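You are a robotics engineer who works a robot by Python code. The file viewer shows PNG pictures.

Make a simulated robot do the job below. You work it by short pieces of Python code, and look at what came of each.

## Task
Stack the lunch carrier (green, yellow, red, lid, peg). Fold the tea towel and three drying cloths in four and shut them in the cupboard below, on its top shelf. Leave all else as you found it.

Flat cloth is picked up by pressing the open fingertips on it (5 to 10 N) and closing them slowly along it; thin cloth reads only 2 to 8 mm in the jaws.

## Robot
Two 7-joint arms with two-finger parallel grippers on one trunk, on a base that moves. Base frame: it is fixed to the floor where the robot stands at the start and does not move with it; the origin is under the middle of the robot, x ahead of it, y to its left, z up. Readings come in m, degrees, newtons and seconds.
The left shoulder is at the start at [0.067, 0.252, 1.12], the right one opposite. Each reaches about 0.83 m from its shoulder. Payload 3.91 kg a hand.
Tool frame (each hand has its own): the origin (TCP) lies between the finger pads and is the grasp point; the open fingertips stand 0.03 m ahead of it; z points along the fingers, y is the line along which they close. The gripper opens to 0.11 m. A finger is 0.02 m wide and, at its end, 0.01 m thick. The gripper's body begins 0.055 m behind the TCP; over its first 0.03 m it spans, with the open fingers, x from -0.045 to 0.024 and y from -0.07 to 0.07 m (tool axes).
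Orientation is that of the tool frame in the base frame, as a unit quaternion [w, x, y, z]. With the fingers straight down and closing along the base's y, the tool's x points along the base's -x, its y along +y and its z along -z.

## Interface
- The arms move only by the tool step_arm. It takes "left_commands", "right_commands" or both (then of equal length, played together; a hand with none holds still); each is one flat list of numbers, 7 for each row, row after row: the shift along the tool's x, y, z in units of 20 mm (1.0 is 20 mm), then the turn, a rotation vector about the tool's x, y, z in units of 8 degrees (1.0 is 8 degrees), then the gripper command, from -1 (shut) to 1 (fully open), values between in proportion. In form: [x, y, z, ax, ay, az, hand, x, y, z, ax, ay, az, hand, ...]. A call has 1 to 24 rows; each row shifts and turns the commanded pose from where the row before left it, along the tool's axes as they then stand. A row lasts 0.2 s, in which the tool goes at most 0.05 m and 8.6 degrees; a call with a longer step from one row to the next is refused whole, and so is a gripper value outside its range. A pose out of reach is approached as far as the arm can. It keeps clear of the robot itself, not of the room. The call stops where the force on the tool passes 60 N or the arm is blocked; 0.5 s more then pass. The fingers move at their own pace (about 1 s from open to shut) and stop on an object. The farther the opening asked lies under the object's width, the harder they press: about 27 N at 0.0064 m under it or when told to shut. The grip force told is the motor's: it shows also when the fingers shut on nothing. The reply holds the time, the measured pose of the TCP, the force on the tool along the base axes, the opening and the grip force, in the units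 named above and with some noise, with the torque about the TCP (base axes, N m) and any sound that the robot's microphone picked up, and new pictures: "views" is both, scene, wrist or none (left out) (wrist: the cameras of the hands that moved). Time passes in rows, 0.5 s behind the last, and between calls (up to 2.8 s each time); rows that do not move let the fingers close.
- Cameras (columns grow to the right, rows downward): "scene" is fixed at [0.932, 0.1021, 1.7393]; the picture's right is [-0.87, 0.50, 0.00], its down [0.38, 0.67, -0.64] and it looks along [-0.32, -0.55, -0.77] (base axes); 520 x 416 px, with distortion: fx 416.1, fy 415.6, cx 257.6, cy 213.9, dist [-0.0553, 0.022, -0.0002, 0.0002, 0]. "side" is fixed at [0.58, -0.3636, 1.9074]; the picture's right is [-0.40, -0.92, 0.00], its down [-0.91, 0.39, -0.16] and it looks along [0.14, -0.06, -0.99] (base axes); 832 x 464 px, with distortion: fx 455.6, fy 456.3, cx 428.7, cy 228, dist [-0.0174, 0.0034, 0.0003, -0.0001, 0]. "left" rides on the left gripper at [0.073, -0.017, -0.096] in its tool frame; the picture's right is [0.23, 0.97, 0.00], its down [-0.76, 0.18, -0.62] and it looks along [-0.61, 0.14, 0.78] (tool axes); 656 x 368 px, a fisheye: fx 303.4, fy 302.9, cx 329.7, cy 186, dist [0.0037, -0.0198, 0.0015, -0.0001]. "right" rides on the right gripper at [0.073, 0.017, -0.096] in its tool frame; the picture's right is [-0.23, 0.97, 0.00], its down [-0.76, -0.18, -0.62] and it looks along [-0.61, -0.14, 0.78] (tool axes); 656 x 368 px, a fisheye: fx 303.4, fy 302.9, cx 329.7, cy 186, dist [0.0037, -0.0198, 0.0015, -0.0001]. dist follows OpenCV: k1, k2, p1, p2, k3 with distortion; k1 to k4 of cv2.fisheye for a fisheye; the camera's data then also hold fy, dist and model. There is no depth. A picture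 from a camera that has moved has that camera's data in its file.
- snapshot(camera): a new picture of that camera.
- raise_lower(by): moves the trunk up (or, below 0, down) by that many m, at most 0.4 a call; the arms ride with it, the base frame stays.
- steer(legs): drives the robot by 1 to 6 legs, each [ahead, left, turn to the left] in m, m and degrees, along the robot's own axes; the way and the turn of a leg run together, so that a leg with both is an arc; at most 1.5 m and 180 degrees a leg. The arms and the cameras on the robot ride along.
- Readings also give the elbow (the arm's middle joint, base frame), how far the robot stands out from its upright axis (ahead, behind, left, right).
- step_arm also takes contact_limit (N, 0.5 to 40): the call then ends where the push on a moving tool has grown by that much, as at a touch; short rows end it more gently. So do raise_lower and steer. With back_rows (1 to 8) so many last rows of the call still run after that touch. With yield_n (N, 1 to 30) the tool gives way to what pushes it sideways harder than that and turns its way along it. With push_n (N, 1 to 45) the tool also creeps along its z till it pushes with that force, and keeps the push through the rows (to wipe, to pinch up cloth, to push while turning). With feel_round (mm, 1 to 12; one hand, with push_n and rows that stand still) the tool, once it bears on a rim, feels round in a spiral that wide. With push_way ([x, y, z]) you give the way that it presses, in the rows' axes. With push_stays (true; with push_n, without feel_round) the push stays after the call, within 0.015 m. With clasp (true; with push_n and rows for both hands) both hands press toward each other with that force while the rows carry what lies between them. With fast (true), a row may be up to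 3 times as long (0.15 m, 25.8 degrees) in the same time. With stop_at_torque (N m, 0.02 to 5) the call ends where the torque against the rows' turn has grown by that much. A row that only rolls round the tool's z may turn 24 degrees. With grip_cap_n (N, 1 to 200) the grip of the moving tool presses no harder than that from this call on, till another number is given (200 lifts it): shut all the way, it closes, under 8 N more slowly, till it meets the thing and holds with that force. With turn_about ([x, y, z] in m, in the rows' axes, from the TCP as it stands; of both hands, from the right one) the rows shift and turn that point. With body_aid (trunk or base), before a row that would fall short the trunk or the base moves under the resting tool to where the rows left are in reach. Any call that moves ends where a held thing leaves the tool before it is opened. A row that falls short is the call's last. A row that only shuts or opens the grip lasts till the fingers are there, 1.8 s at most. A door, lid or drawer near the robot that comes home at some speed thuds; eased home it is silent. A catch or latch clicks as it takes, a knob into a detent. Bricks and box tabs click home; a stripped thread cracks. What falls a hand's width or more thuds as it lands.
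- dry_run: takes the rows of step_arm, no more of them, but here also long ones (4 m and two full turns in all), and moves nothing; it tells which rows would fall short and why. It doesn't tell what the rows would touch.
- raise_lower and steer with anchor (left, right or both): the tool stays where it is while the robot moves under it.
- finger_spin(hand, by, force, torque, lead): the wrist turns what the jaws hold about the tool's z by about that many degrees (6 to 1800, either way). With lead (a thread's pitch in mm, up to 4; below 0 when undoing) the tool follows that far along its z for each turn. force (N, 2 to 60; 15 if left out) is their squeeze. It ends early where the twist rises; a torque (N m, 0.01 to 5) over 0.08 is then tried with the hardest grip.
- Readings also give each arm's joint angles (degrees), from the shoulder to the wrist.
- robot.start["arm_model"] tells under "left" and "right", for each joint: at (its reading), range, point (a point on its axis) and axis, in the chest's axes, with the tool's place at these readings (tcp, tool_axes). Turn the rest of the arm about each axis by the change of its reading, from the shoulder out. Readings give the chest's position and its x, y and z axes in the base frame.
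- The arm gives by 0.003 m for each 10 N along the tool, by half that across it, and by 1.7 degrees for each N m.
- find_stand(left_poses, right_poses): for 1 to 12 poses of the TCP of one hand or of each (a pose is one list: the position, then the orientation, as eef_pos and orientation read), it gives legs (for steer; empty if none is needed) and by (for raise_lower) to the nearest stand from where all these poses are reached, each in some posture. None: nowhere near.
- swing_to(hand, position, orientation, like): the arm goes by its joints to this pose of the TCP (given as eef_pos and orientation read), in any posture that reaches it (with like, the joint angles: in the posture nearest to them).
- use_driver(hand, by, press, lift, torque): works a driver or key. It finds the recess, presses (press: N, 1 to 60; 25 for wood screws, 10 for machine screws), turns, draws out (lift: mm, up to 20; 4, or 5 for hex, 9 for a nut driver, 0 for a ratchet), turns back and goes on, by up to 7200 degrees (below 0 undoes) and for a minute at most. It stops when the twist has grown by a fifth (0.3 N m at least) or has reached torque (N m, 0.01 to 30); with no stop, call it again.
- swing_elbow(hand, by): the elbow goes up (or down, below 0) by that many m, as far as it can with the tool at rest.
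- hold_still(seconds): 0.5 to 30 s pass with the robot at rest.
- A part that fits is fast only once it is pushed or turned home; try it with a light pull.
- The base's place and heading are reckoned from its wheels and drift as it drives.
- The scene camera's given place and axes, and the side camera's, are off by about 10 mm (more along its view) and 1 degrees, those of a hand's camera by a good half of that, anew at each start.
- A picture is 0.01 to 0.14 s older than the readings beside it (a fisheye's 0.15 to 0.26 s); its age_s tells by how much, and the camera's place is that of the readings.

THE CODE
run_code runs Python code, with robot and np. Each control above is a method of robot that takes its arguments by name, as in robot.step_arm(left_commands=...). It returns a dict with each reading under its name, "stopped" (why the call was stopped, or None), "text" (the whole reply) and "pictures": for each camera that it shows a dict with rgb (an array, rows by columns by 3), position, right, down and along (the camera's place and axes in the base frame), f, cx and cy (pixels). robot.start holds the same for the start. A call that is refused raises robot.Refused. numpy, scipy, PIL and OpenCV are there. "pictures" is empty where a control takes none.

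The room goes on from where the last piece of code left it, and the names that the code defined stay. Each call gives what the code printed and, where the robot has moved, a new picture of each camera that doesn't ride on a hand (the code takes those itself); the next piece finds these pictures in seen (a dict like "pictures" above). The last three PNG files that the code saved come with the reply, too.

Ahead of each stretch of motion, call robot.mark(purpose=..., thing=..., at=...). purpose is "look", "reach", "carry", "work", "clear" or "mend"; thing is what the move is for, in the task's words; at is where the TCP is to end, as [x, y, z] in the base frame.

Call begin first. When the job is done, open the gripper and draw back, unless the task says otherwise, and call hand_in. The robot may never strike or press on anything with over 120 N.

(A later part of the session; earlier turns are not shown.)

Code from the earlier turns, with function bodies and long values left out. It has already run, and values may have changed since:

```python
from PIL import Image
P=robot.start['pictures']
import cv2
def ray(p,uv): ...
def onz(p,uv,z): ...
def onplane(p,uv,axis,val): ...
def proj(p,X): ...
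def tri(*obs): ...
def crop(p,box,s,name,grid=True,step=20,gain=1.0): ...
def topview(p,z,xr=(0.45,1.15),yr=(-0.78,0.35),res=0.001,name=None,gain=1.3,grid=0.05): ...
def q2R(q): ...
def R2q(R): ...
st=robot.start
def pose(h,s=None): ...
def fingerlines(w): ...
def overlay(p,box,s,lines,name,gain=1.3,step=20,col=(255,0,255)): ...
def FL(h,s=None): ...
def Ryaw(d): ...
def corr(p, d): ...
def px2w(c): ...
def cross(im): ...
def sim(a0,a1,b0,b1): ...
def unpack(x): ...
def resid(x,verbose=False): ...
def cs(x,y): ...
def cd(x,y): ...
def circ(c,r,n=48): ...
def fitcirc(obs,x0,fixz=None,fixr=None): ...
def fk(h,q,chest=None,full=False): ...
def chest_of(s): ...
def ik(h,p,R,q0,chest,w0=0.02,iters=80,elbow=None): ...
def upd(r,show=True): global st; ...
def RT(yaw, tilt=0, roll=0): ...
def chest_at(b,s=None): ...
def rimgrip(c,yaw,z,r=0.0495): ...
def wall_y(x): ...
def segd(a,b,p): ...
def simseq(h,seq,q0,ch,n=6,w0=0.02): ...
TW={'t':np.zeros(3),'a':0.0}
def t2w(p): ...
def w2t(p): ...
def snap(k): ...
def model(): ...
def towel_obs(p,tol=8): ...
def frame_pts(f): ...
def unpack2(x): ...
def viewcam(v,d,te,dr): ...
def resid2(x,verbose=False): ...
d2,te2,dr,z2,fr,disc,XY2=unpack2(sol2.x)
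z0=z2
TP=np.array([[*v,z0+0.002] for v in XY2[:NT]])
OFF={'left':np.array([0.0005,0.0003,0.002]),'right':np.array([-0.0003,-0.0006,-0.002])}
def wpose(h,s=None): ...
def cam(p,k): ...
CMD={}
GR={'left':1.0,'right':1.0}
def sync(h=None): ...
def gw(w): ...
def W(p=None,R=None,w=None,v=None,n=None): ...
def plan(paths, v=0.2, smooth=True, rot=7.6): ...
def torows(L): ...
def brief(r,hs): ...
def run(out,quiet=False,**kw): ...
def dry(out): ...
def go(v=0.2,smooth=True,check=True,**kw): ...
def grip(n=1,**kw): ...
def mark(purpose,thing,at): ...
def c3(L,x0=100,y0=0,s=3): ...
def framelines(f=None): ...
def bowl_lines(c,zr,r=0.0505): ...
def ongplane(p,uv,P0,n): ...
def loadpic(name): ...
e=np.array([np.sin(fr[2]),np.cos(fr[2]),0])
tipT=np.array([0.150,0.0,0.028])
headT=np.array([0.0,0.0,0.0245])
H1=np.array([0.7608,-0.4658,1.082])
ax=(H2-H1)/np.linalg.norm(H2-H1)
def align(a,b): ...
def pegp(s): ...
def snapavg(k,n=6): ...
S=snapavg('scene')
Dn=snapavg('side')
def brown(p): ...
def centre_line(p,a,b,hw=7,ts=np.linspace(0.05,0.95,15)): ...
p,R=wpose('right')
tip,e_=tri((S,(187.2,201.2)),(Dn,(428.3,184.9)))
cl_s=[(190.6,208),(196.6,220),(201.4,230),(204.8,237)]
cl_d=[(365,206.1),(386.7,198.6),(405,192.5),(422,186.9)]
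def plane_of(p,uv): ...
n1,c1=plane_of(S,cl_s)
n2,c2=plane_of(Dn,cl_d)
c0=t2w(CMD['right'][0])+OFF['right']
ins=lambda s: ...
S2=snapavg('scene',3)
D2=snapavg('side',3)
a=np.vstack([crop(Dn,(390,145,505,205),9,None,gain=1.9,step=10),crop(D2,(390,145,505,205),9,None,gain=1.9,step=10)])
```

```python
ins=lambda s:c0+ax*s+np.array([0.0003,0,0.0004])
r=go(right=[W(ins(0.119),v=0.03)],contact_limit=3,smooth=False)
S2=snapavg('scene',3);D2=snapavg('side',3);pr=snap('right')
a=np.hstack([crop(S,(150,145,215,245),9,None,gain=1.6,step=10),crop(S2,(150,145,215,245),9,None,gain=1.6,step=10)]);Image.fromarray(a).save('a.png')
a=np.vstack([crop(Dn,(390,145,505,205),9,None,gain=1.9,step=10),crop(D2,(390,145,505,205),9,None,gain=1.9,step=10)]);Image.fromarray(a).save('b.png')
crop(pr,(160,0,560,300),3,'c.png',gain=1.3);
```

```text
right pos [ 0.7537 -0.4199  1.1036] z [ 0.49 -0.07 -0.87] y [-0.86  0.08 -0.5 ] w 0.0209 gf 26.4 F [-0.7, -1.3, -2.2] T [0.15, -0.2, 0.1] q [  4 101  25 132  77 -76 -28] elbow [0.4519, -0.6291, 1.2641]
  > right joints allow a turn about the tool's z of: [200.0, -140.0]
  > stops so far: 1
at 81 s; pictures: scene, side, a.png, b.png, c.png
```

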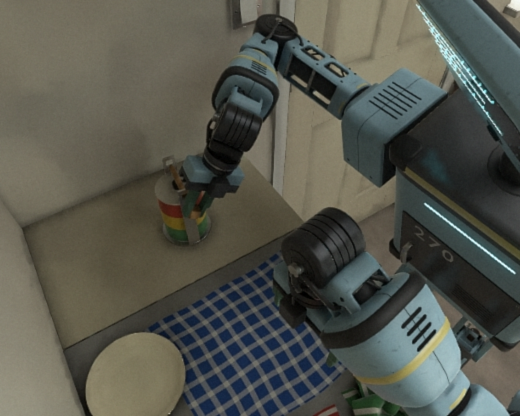

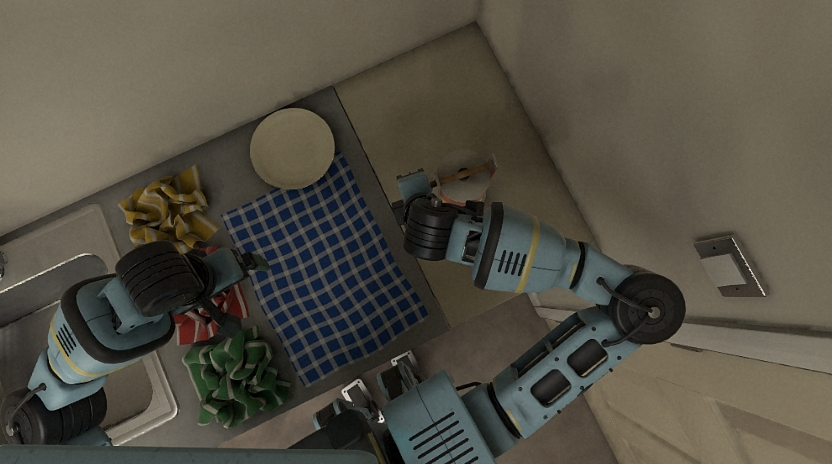

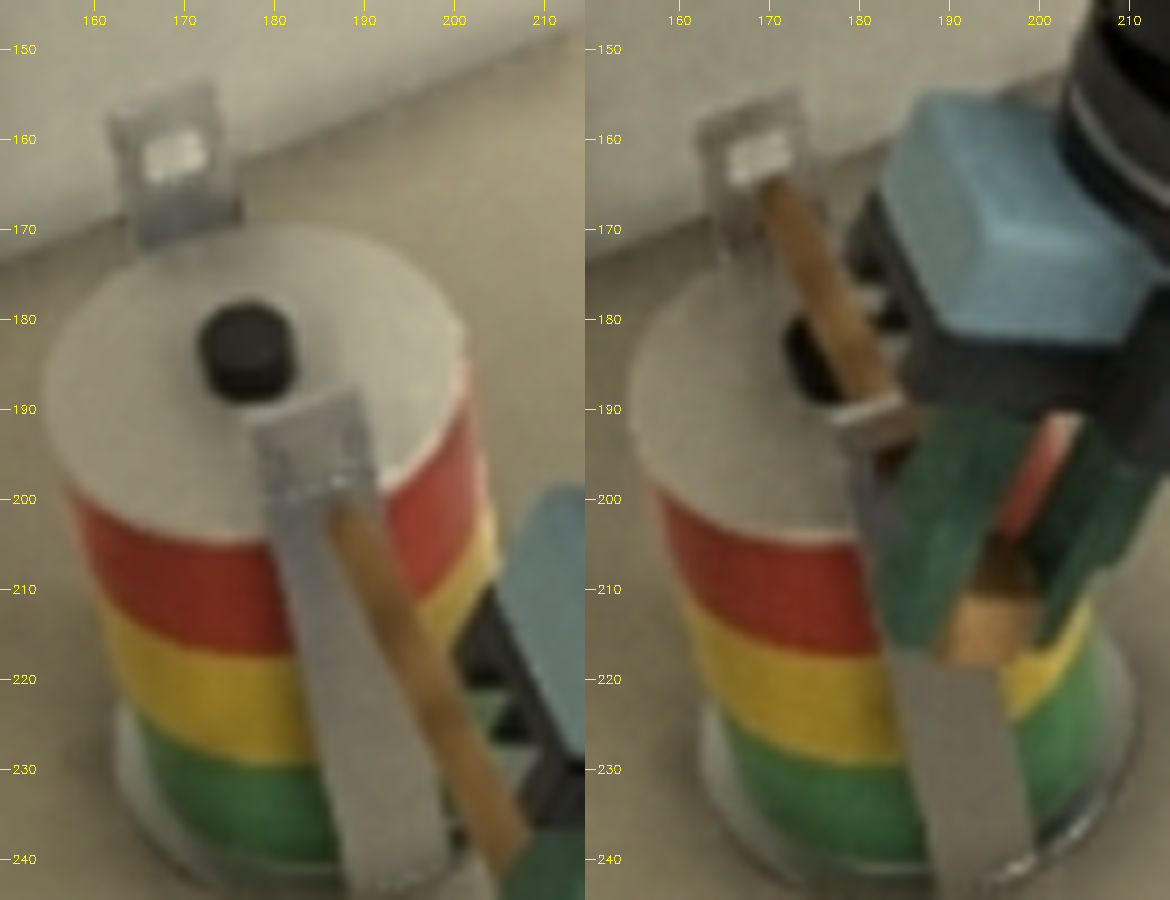

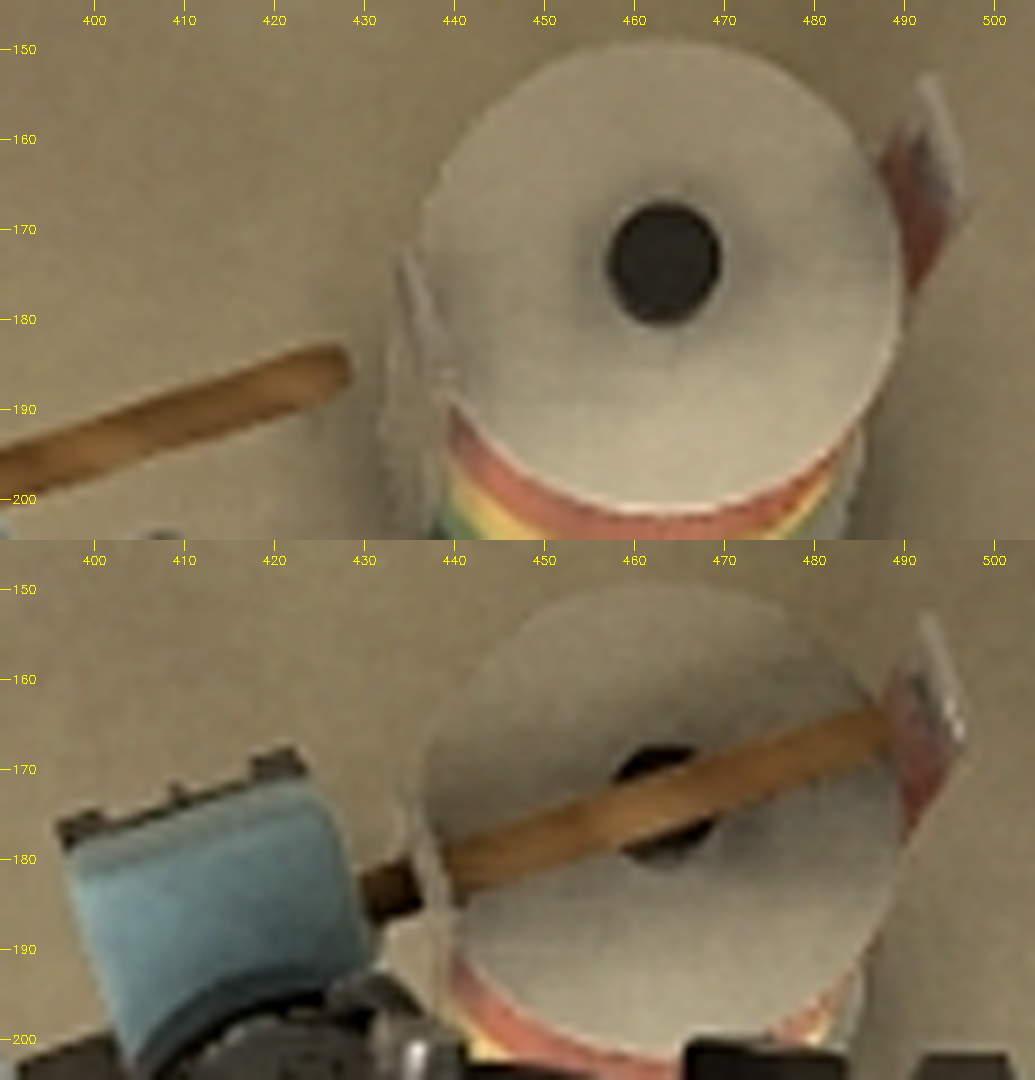

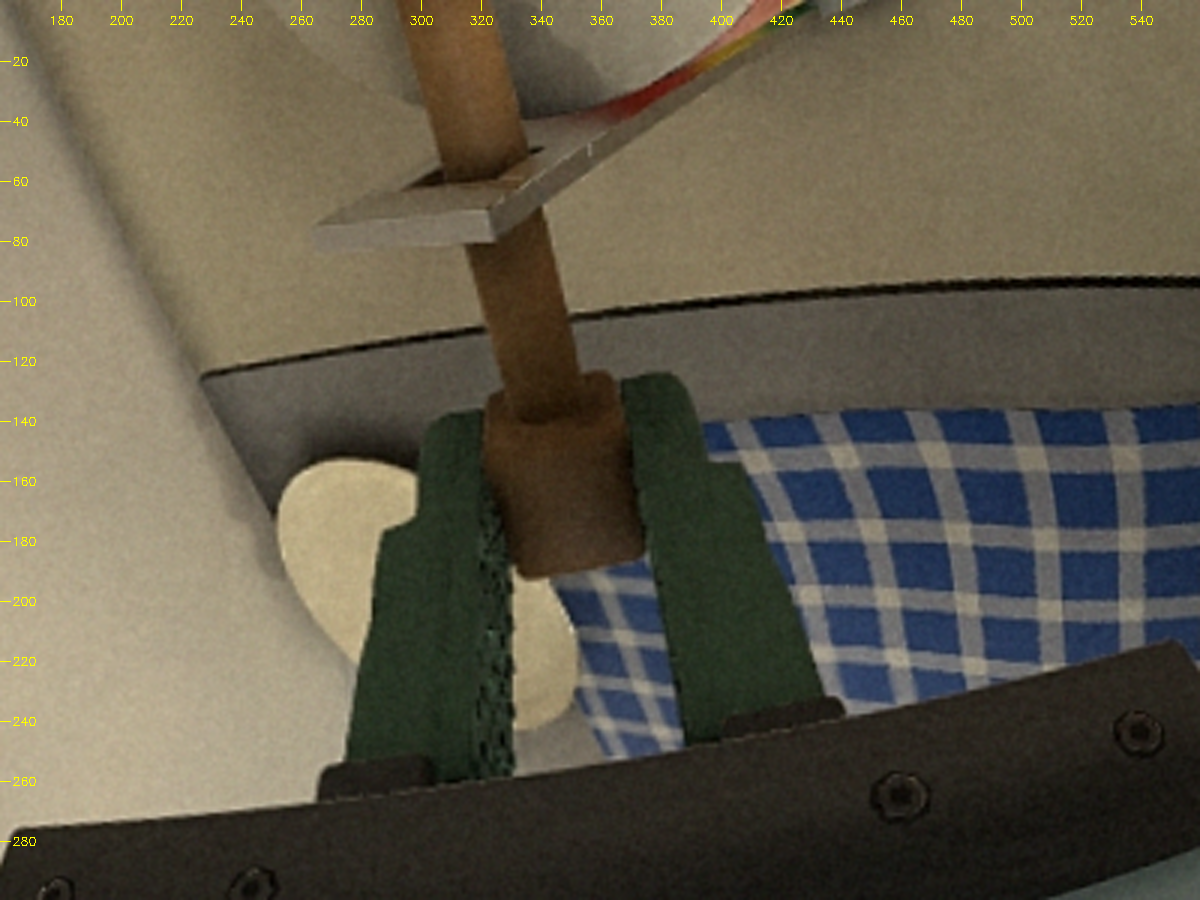

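```python
p,R=wpose('right')
q=onz(pr,np.array(c3([(318,248),(493,242)],160,0,3)),1.1018); print('upright outer face in tool x',(q-p)@R[:,0])
q=ongplane(pr,c3([(487,428),(622,412)],160,0,3),p+R@np.array([0,0,.0145]),R[:,2]); print('head face',(q-p)@R[:,0])
r=go(right=[W(ins(0.148),v=0.025)],contact_limit=3,smooth=False)
S2=snapavg('scene',3);D2=snapavg('side',3);pr=snap('right')
a=np.hstack([crop(S,(150,135,215,245),9,None,gain=1.6,step=10),crop(S2,(150,135,215,245),9,None,gain=1.6,step=10)]);Image.fromarray(a).save('a.png')
a=np.vstack([crop(Dn,(400,145,520,205),9,None,gain=1.9,step=10),crop(D2,(400,145,520,205),9,None,gain=1.9,step=10)]);Image.fromarray(a).save('b.png')
crop(pr,(160,0,560,300),3,'c.png',gain=1.3);
```

```text
upright outer face in tool x [0.0452 0.0443]
head face [0.0134 0.0115]
right pos [ 0.7513 -0.448   1.1034] z [ 0.49 -0.07 -0.87] y [-0.86  0.08 -0.5 ] w 0.0209 gf 26.0 F [-1.0, -1.4, -1.8] T [0.11, -0.22, 0.08] q [  9  91  24 131  75 -82 -36] elbow [0.4369, -0.639, 1.215]
  > right joints allow a turn about the tool's z of: [200.0, -130.0]
  > stops so far: 1
at 83 s; pictures: scene, side, a.png, b.png, c.png
```

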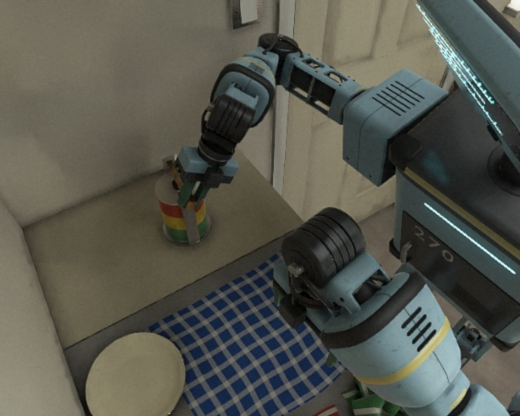

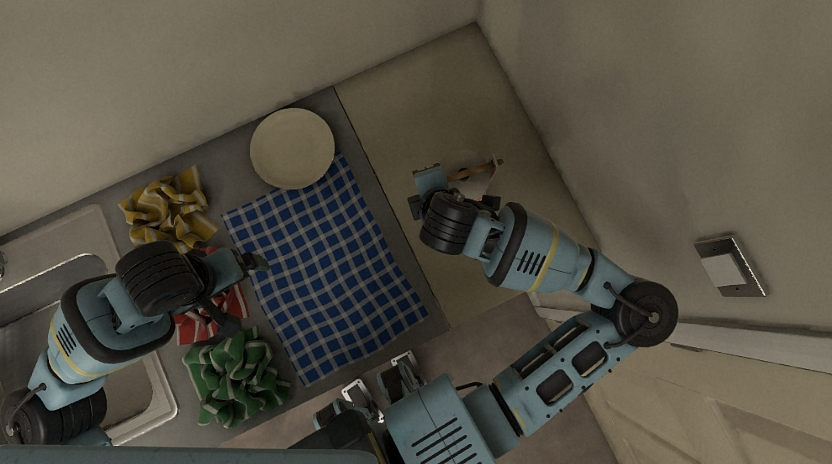

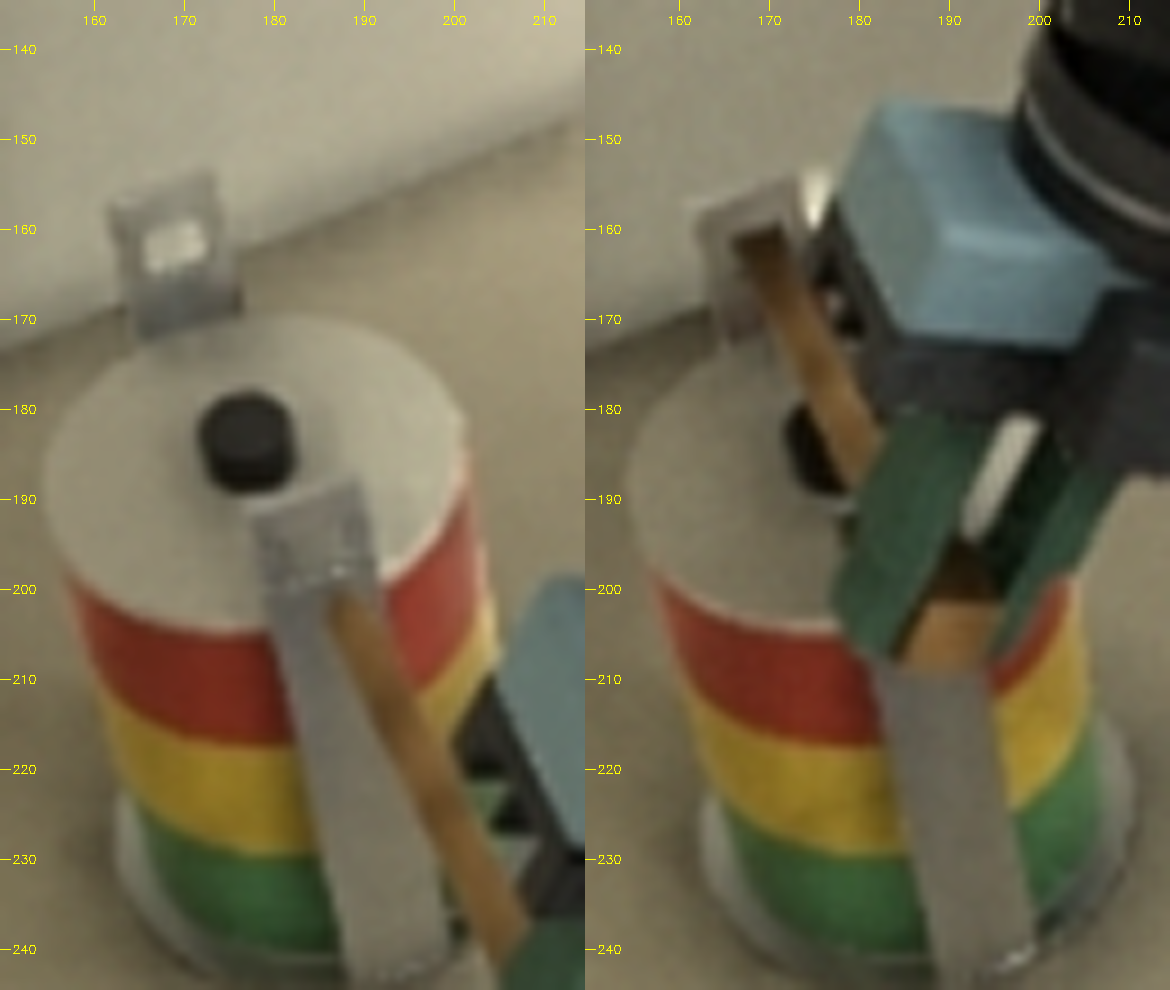

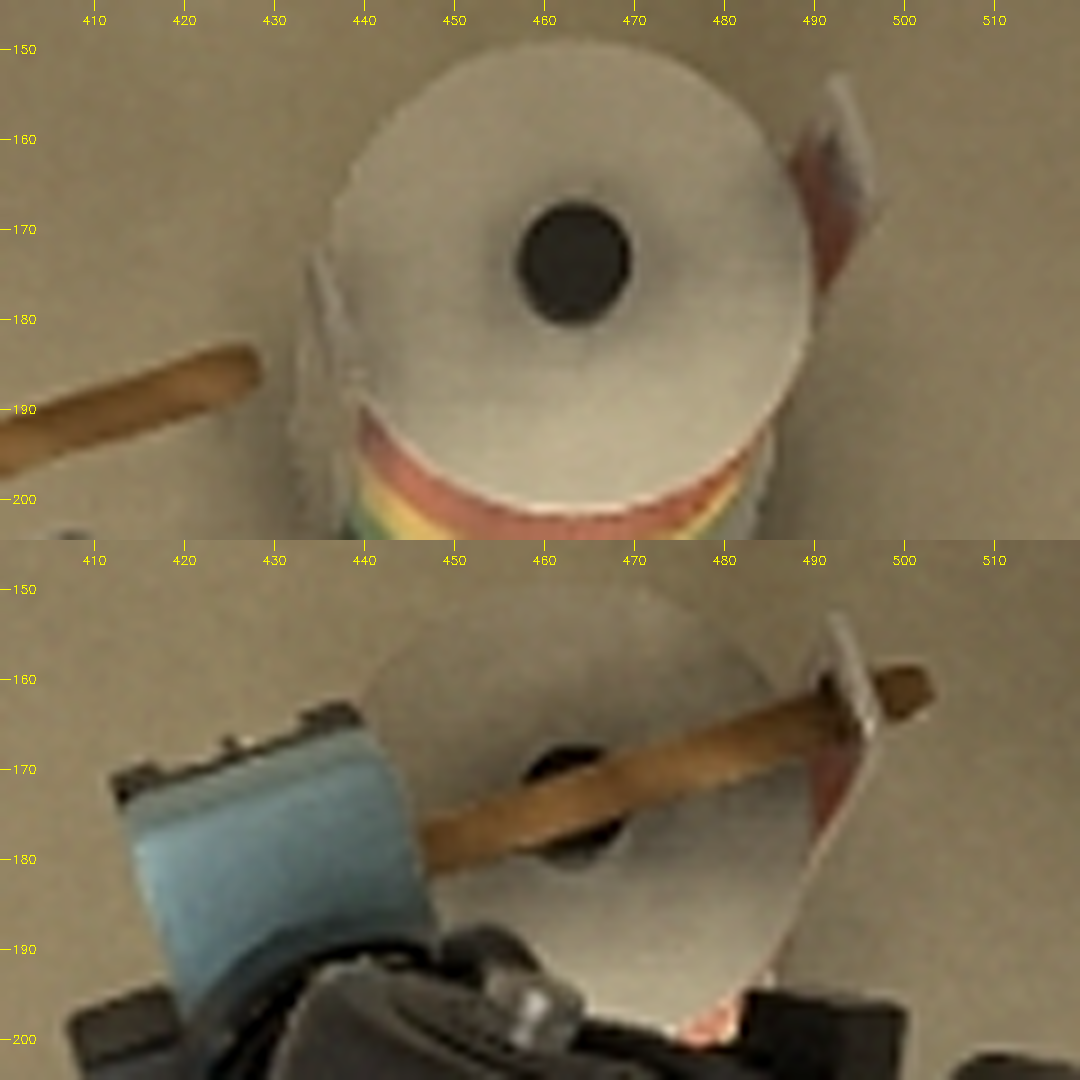

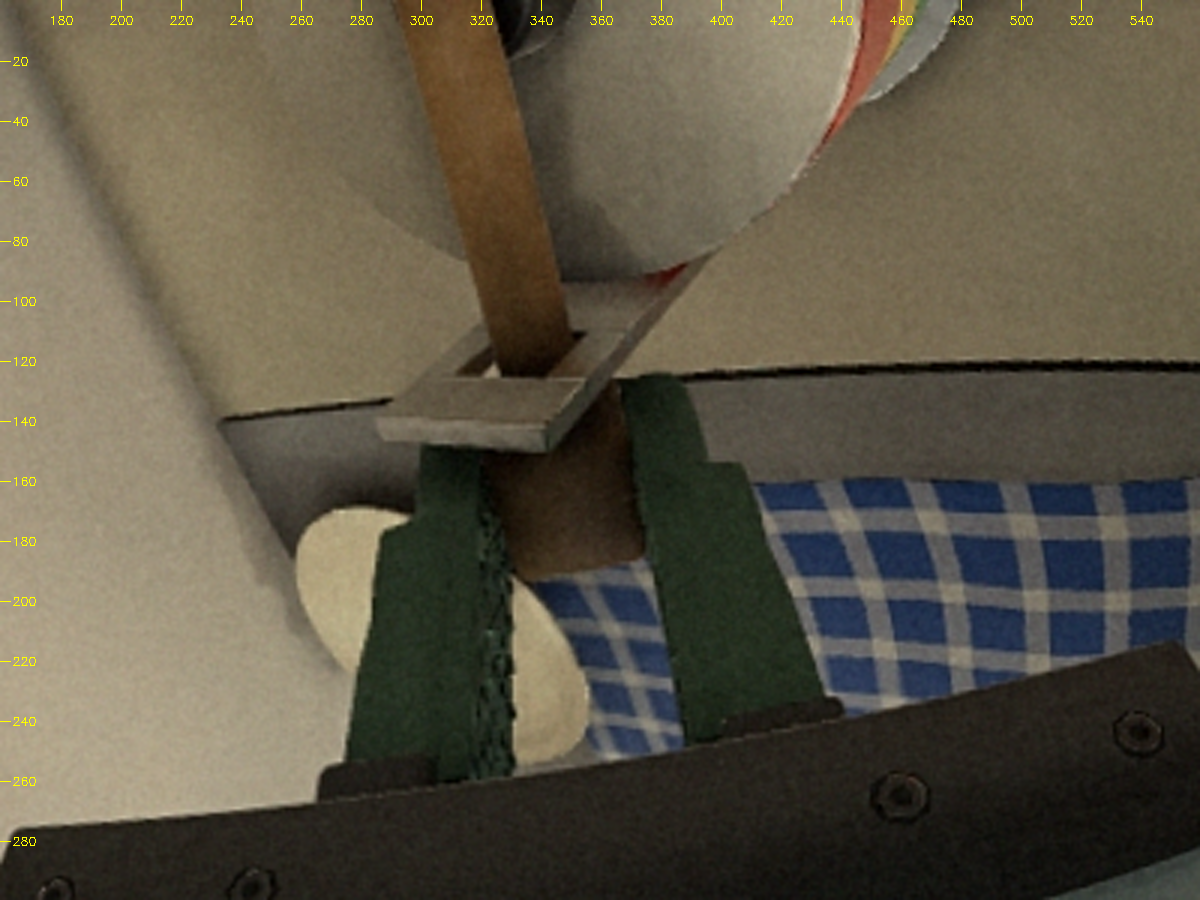

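```python
pl=snapavg('left',4)
crop(pl,(300,0,560,260),5,'a.png',gain=1.25,step=20)
im=np.array(Image.open('pics/000_left.png').convert('RGB')); crop(im,(320,120,470,260),8,'b.png',gain=1.0)
D0=cam(P['side'],'side'); topview(D0,z0+.002,(0.45,1.13),(-0.42,0.26),0.0006,'c.png',gain=1.5);
```

```text
at 83 s; pictures: a.png, b.png, c.png
```

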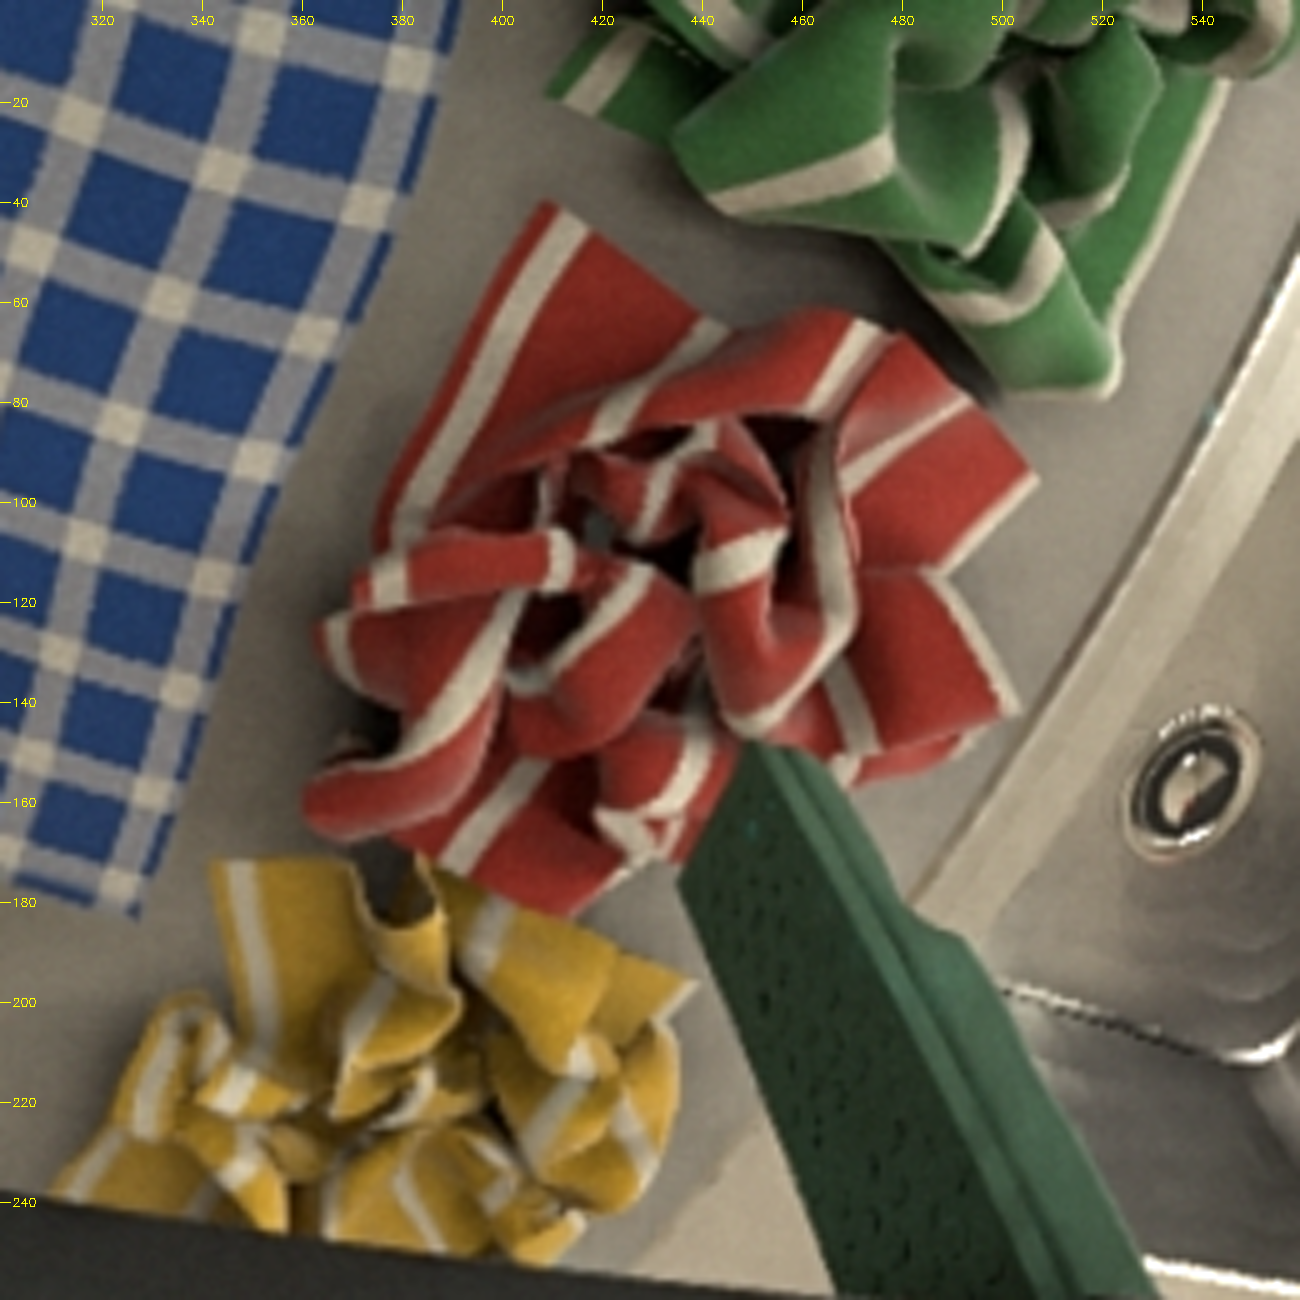

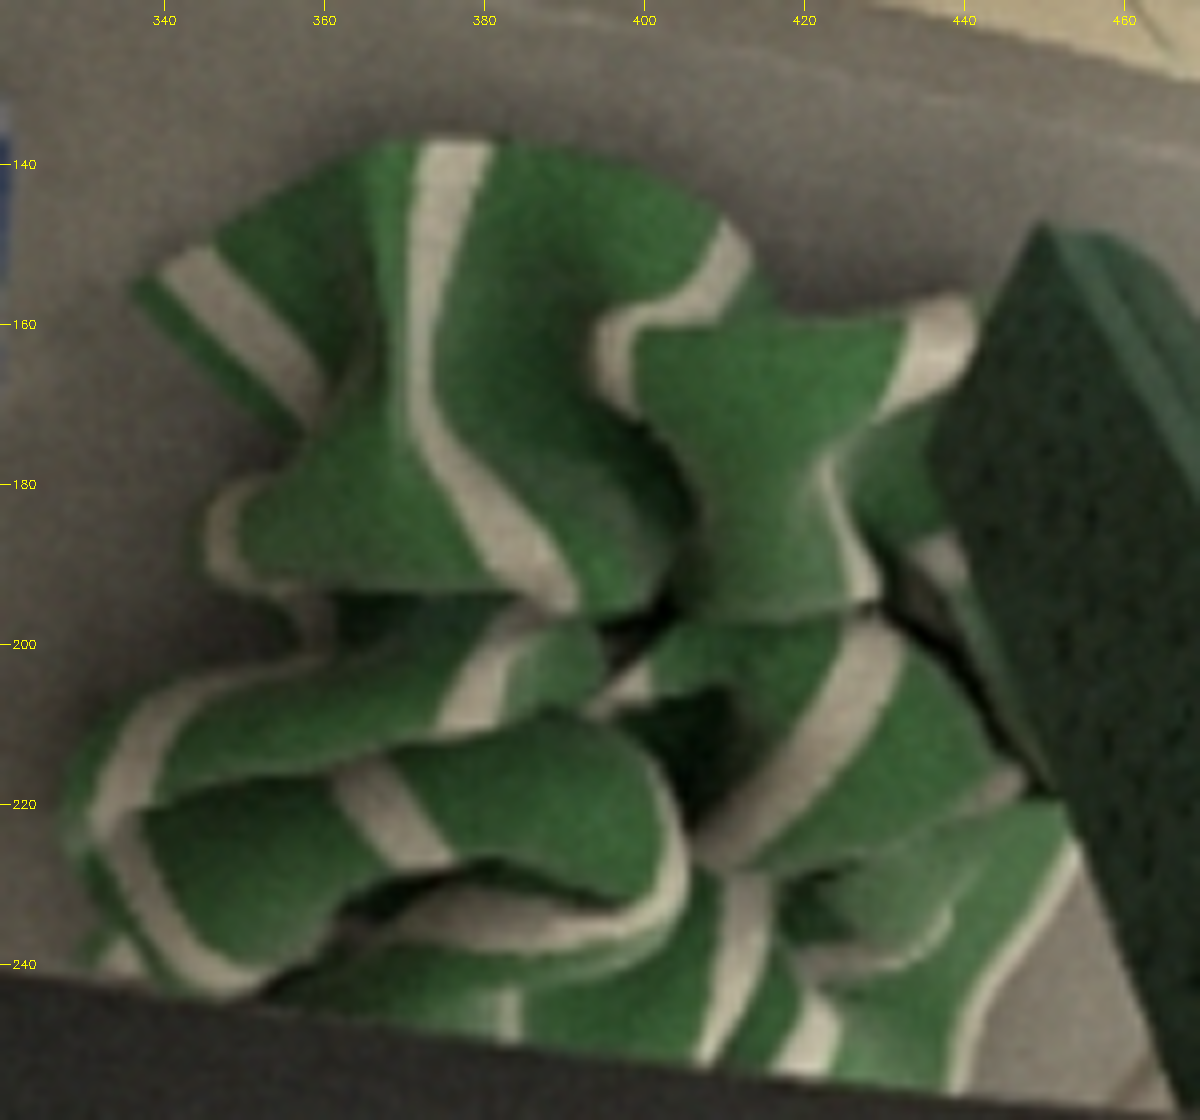

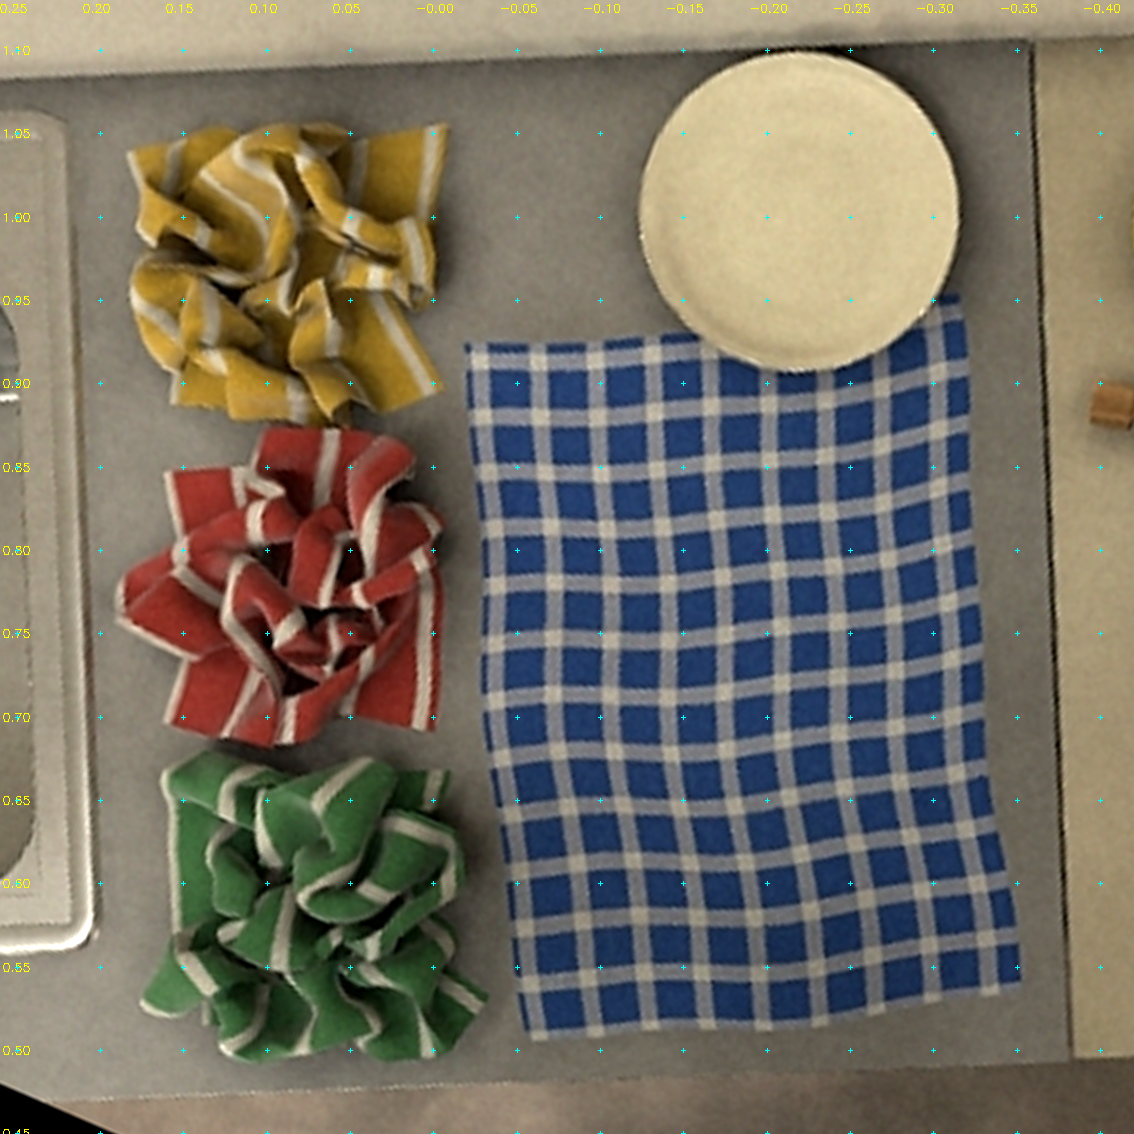

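```python
mark('work','peg',ins(0.1505))
r=go(right=[W(ins(0.1507),v=0.012)],contact_limit=3,smooth=False)
mark('clear','peg',ins(0.12)+[-0.02,0,0.04])
r=grip(right=0.045,quiet=True)
TL=np.array([0.7150,-0.046,0.]);TR=np.array([0.7455,-0.3135,0.])
Z=lambda p,z:np.array([p[0],p[1],z])
p,R=wpose('right')
YT=96.5; dT=Ryaw(6.5)@np.array([1.,0,0])
pathR=[W(p-0.03*R[:,2]-0.02*ax,v=0.1),W([0.74,-0.34,1.10],RT(92,0,8),0.06),W(Z(TR,1.0),RT(YT))]
pathL=[W(),W([0.72,-0.05,1.08],RT(70),0.06),W(Z(TL,1.0),RT(YT))]
rest=lambda T:[W(Z(T,0.94)),W(Z(T-0.09*dT,1.15)),W(Z(T+0.15*dT,0.95))]
dry(plan({'right':pathR+rest(TR),'left':pathL+rest(TL)}));
```

```text
right pos [ 0.751  -0.4504  1.1034] z [ 0.49 -0.07 -0.87] y [-0.86  0.08 -0.5 ] w 0.0209 gf 26.2 F [-0.8, -1.2, -2.2] T [0.13, -0.22, 0.08] q [  9  91  24 131  75 -83 -37] elbow [0.437, -0.6388, 1.2108]
  > right joints allow a turn about the tool's z of: [210.0, -130.0]
  > stops so far: 1
33 rows; dry: every row is in reach
at 84 s; pictures: scene, side
```

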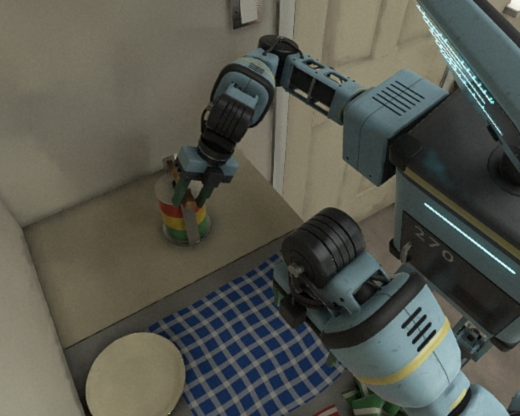

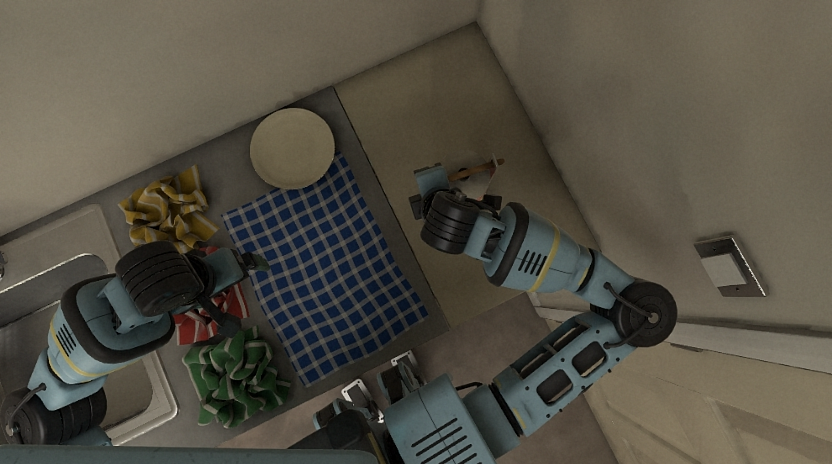

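```python
YT=95.5; dT=Ryaw(5.5)@np.array([1.,0,0])
pathR=[W(p-0.03*R[:,2]-0.02*ax,v=0.1),W([0.74,-0.325,1.11],RT(92,0,8),0.06),W(Z(TR,0.975),RT(YT))]
pathL=[W(),W([0.72,-0.05,1.08],RT(70),0.06),W(Z(TL,0.975),RT(YT))]
mark('reach','tea towel',Z(TR,0.94))
r=go(right=pathR,left=pathL)
def tips(h,z=None):
    p,R=wpose(h); L=fingerlines(st[h+'_gripper_width'])[[0,1,2,3,7,8,9,10]]@R.T+p
    if z is not None: L[...,2]=z
    return list(L)
def both(name,extra=[],z=None,box=(130,0,560,280),s=2,gain=1.2):
    global pl,pr
    pl,pr=snap('left'),snap('right')
    a=overlay(pl,box,s,(tips('left',z) if z else [])+extra,None,gain=gain,col=(255,0,255),step=50);b=overlay(pr,box,s,(tips('right',z) if z else [])+extra,None,gain=gain,col=(255,0,255),step=50)
    Image.fromarray(np.hstack([a,b])).save(name)
both('a.png',[t[None] for t in TP],z=z0+.002)
```

```text
left pos [ 0.7148 -0.0467  0.9742] z [-0. -0. -1.] y [-1.   -0.09  0.  ] w 0.0599 gf 0.0 F [0.1, -0.5, -0.2] T [0.06, 0.01, 0.01] q [  87    7  -72   97   69 -107  172] elbow [0.6191, 0.2379, 1.0821]
right pos [ 0.7456 -0.3142  0.9748] z [ 0.  0. -1.] y [-1.  -0.1 -0. ] w 0.0609 gf 0.1 F [0.1, -0.3, 0.1] T [0.04, 0.01, 0.0] q [-32 132  33 118 103 -56 -35] elbow [0.5941, -0.5229, 1.3301]
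  > left joints allow a turn about the tool's z of: [340.0, 0.0]
  > right joints allow a turn about the tool's z of: [210.0, -140.0]
  > stops so far: 1
at 88 s; pictures: scene, side, a.png
```

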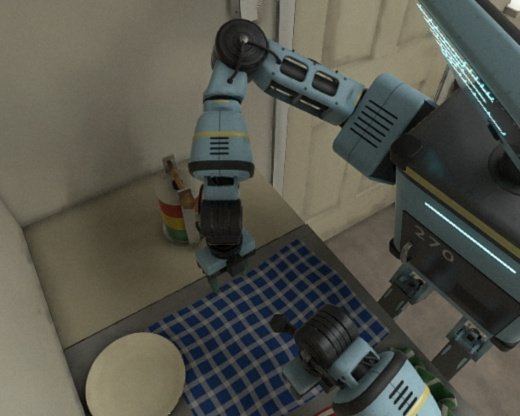

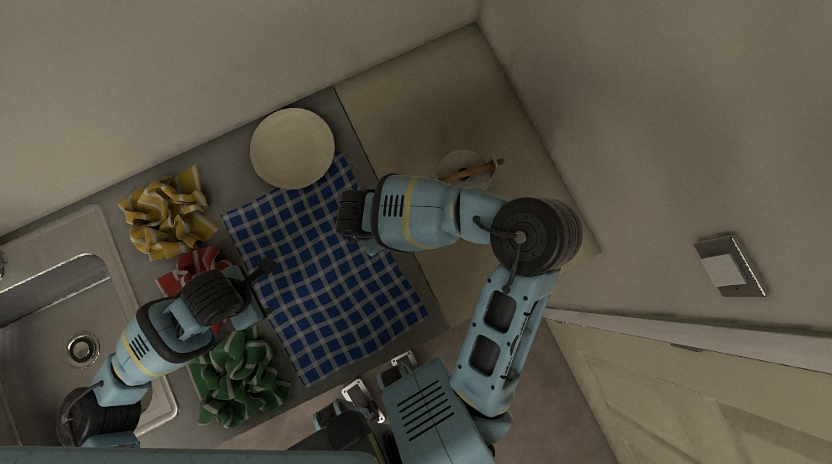

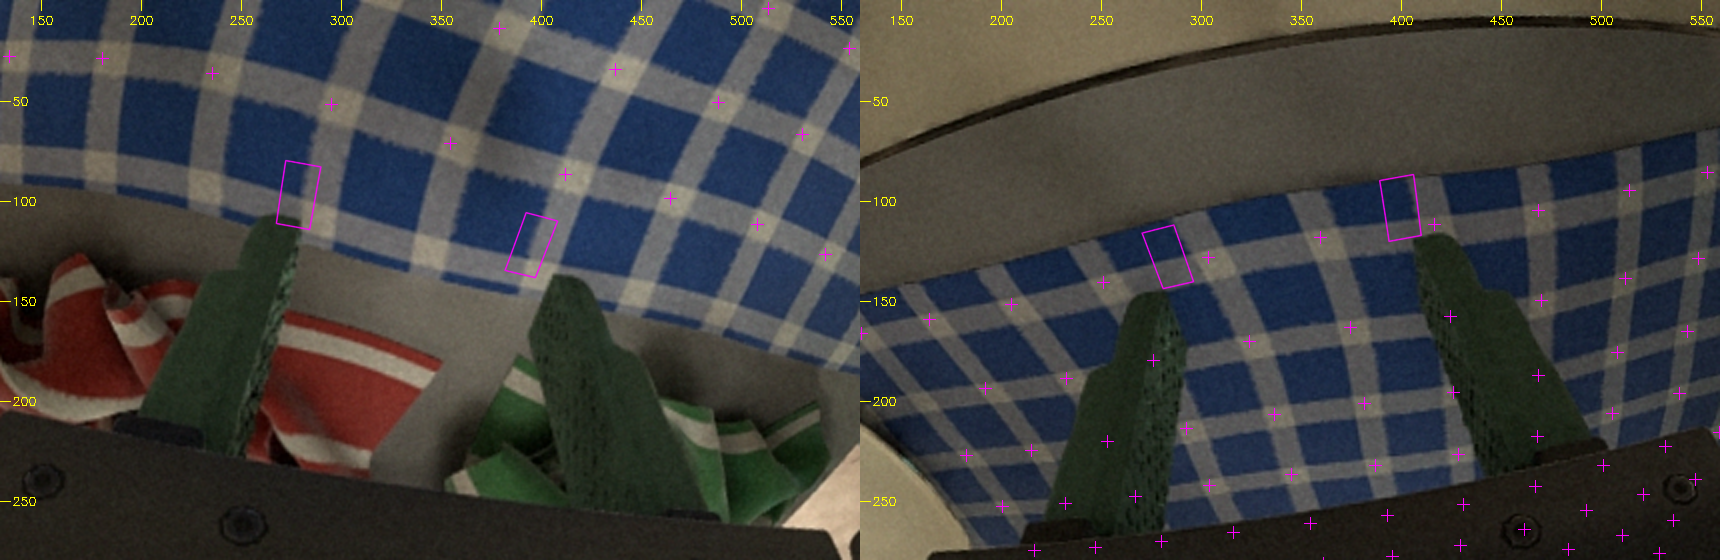

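```python
def pinch(hs,force=7,wait=4,step=0.006,w_end=0.0,shift=None,**kw):
    out={}
    w0={h:(GR[h]+1)*0.055 for h in hs}; n=int(np.ceil(max(w0[h]-w_end for h in hs)/step))
    for h in hs:
        p,R=CMD[h]; L=[(p,R,GR[h])]*(wait+1); sh=np.zeros(3) if not shift or h not in shift else Ryaw(-TW['a'])@np.array(shift[h])
        for k in range(1,n+1): L.append((p+sh*k/n,R,gw(w0[h]+(w_end-w0[h])*k/n)))
        L.append(L[-1]); out[h]=L
    return run(out,push_n=force,**kw)
dry(plan({'right':rest(TR),'left':rest(TL)}))
mark('work','tea towel',Z(TR,0.94))
r=go(right=[W(Z(TR,0.9435),v=0.08)],left=[W(Z(TL,0.9435),v=0.08)])
r=pinch(['left','right'])
both('a.png',s=2)
```

```text
17 rows; dry: left hand would fall short: row 4, 5, 6, 7, 8, 15, 16, 17 (row 4: joint 6, 7 at its end (1 is at the shoulder); short by 0.03 m and 0.0 degrees; another posture of the arm reaches the last pose; with body_aid the robot looks for a place from which the rows are in reach)
left pos [ 0.7148 -0.0468  0.9429] z [ 0.  0. -1.] y [-1.   -0.09  0.  ] w 0.0599 gf 0.0 F [0.6, -0.4, -0.2] T [0.04, 0.07, 0.01] q [  84    8  -74   97   66 -104  171] elbow [0.6131, 0.2398, 1.0671]
right pos [ 0.7455 -0.3145  0.9433] z [ 0.  0. -1.] y [-1.  -0.1 -0. ] w 0.058 gf 0.0 F [-0.3, -0.3, 0.1] T [0.05, -0.05, 0.01] q [-36 134  32 118  99 -53 -33] elbow [0.6061, -0.5169, 1.318]
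  > left joints allow a turn about the tool's z of: [340.0, 0.0]
  > right joints allow a turn about the tool's z of: [210.0, -140.0]
  > stops so far: 1
left pos [ 0.7142 -0.0466  0.9413] z [ 0. -0. -1.] y [-1.  -0.1 -0. ] w 0.0027 gf 27.2 F [-0.3, -1.2, 5.8] T [0.06, 0.03, 0.03] q [  84    8  -73   97   66 -104  171] elbow [0.6122, 0.2409, 1.0651]
right pos [ 0.7455 -0.3133  0.9426] z [ 0.01  0.   -1.  ] y [-1.   -0.1  -0.01] w 0.0035 gf 27.3 F [-1.4, 0.1, 6.5] T [0.01, 0.02, -0.01] q [-36 134  32 118  99 -52 -33] elbow [0.607, -0.5151, 1.3171]
  > left_mean force: [0.21, -0.34, 6.67]
  > right_mean force: [-0.16, -0.28, 6.8]
  > left joints allow a turn about the tool's z of: [340.0, 0.0]
  > right joints allow a turn about the tool's z of: [210.0, -140.0]
  > stops so far: 1
at 95 s; pictures: scene, side, a.png
```

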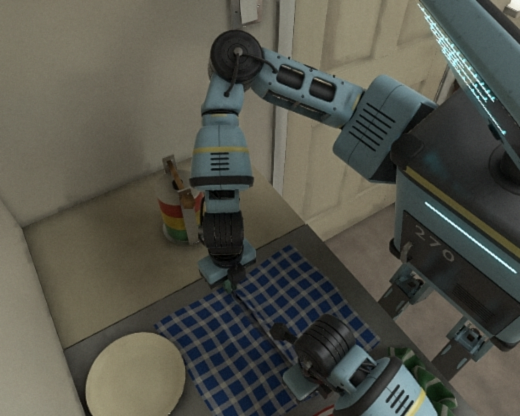

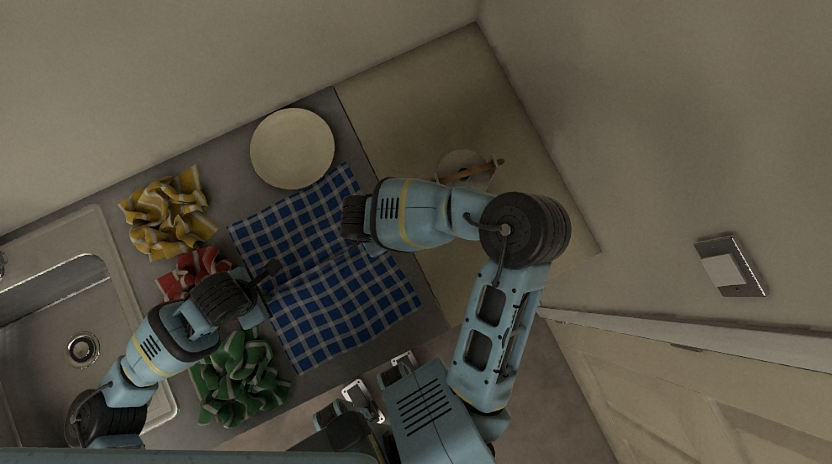

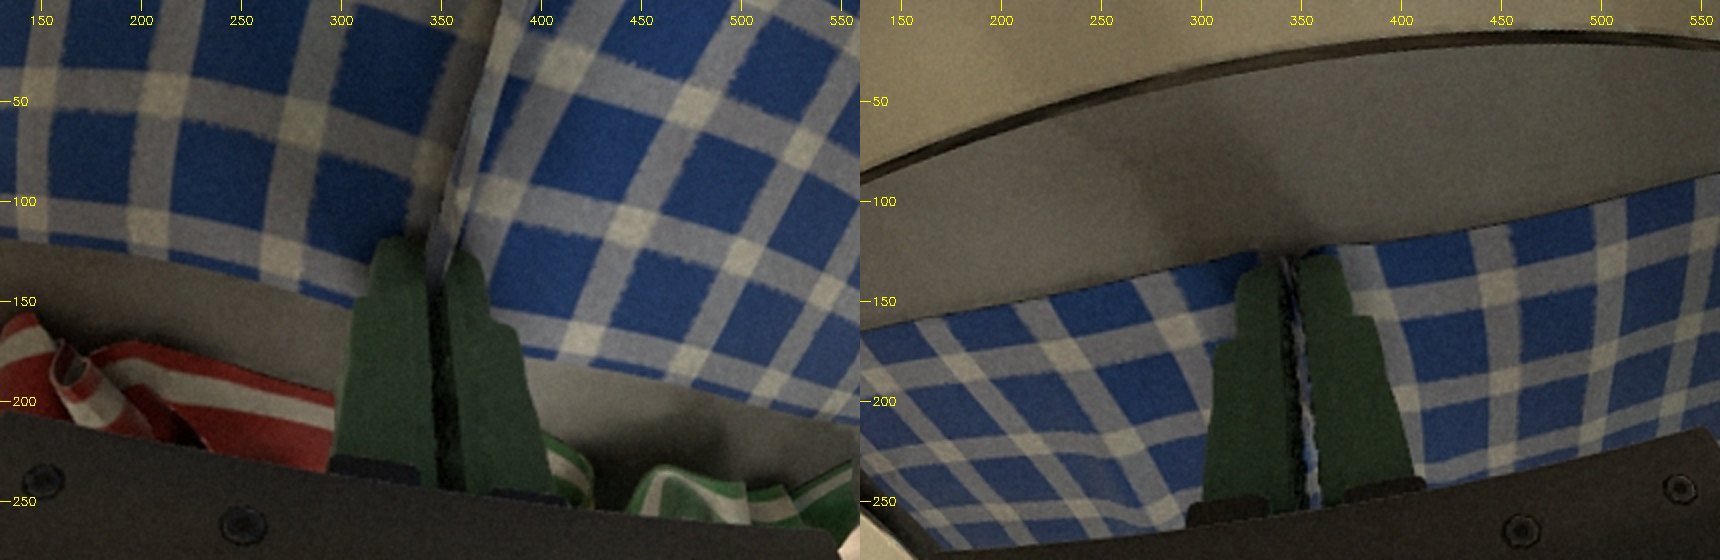

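```python
def dryq(paths,**k):
    out=plan(paths,**k); rows={h:torows(out[h]) for h in out}; n=len(next(iter(rows.values())))
    idx=np.unique(np.round(np.linspace(0,n,min(n,24)+1)).astype(int))
    t=robot.dry_run(**{h+'_commands':[float(x) for x in torows([out[h][i] for i in idx]).ravel()] for h in out})['text']
    return t.replace('(1 is at the shoulder)','').replace('; with body_aid the robot looks for a place from which the rows are in reach','')[:330]
for yaw,roll,back in [(95.5,0,0.0),(95.5,20,0.07),(95.5,-20,0.07),(85,0,0.07),(75,0,0.07),(85,15,.07)]:
    print(yaw,roll,back,dryq({'left':[W(Z(TL-back*dT,1.145),RT(yaw,0,roll)),W(Z(TL+0.15*dT,0.95),RT(95.5))]}))
```

```text
95.5 0 0.0 left hand would fall short: row 4, 5, 6 (row 4: joint 6, 7 at its end ; short by 0.009 m and 0.0 degrees; another posture of the arm reaches the last pose)
95.5 20 0.07 left hand would fall short: row 3, 4, 5, 6, 7, 14, 15, 16 (row 3: joint 6, 7 at its end ; short by 0.025 m and 2.0 degrees; another posture of the arm reaches the last pose)
95.5 -20 0.07 left hand would fall short: row 3, 4, 5, 6, 7, 16 (row 3: joint 6, 7 at its end ; short by 0.013 m and 1.0 degrees; another posture of the arm reaches the last pose)
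85 0 0.07 left hand would fall short: row 4, 5, 6 (row 4: joint 6, 7 at its end ; short by 0.031 m and 1.0 degrees; another posture of the arm reaches the last pose)
75 0 0.07 every row is in reach
85 15 0.07 left hand would fall short: row 4, 5, 6, 16 (row 4: joint 6, 7 at its end ; short by 0.037 m and 3.0 degrees; another posture of the arm reaches the last pose)
at 95 s; pictures: scene, side
```

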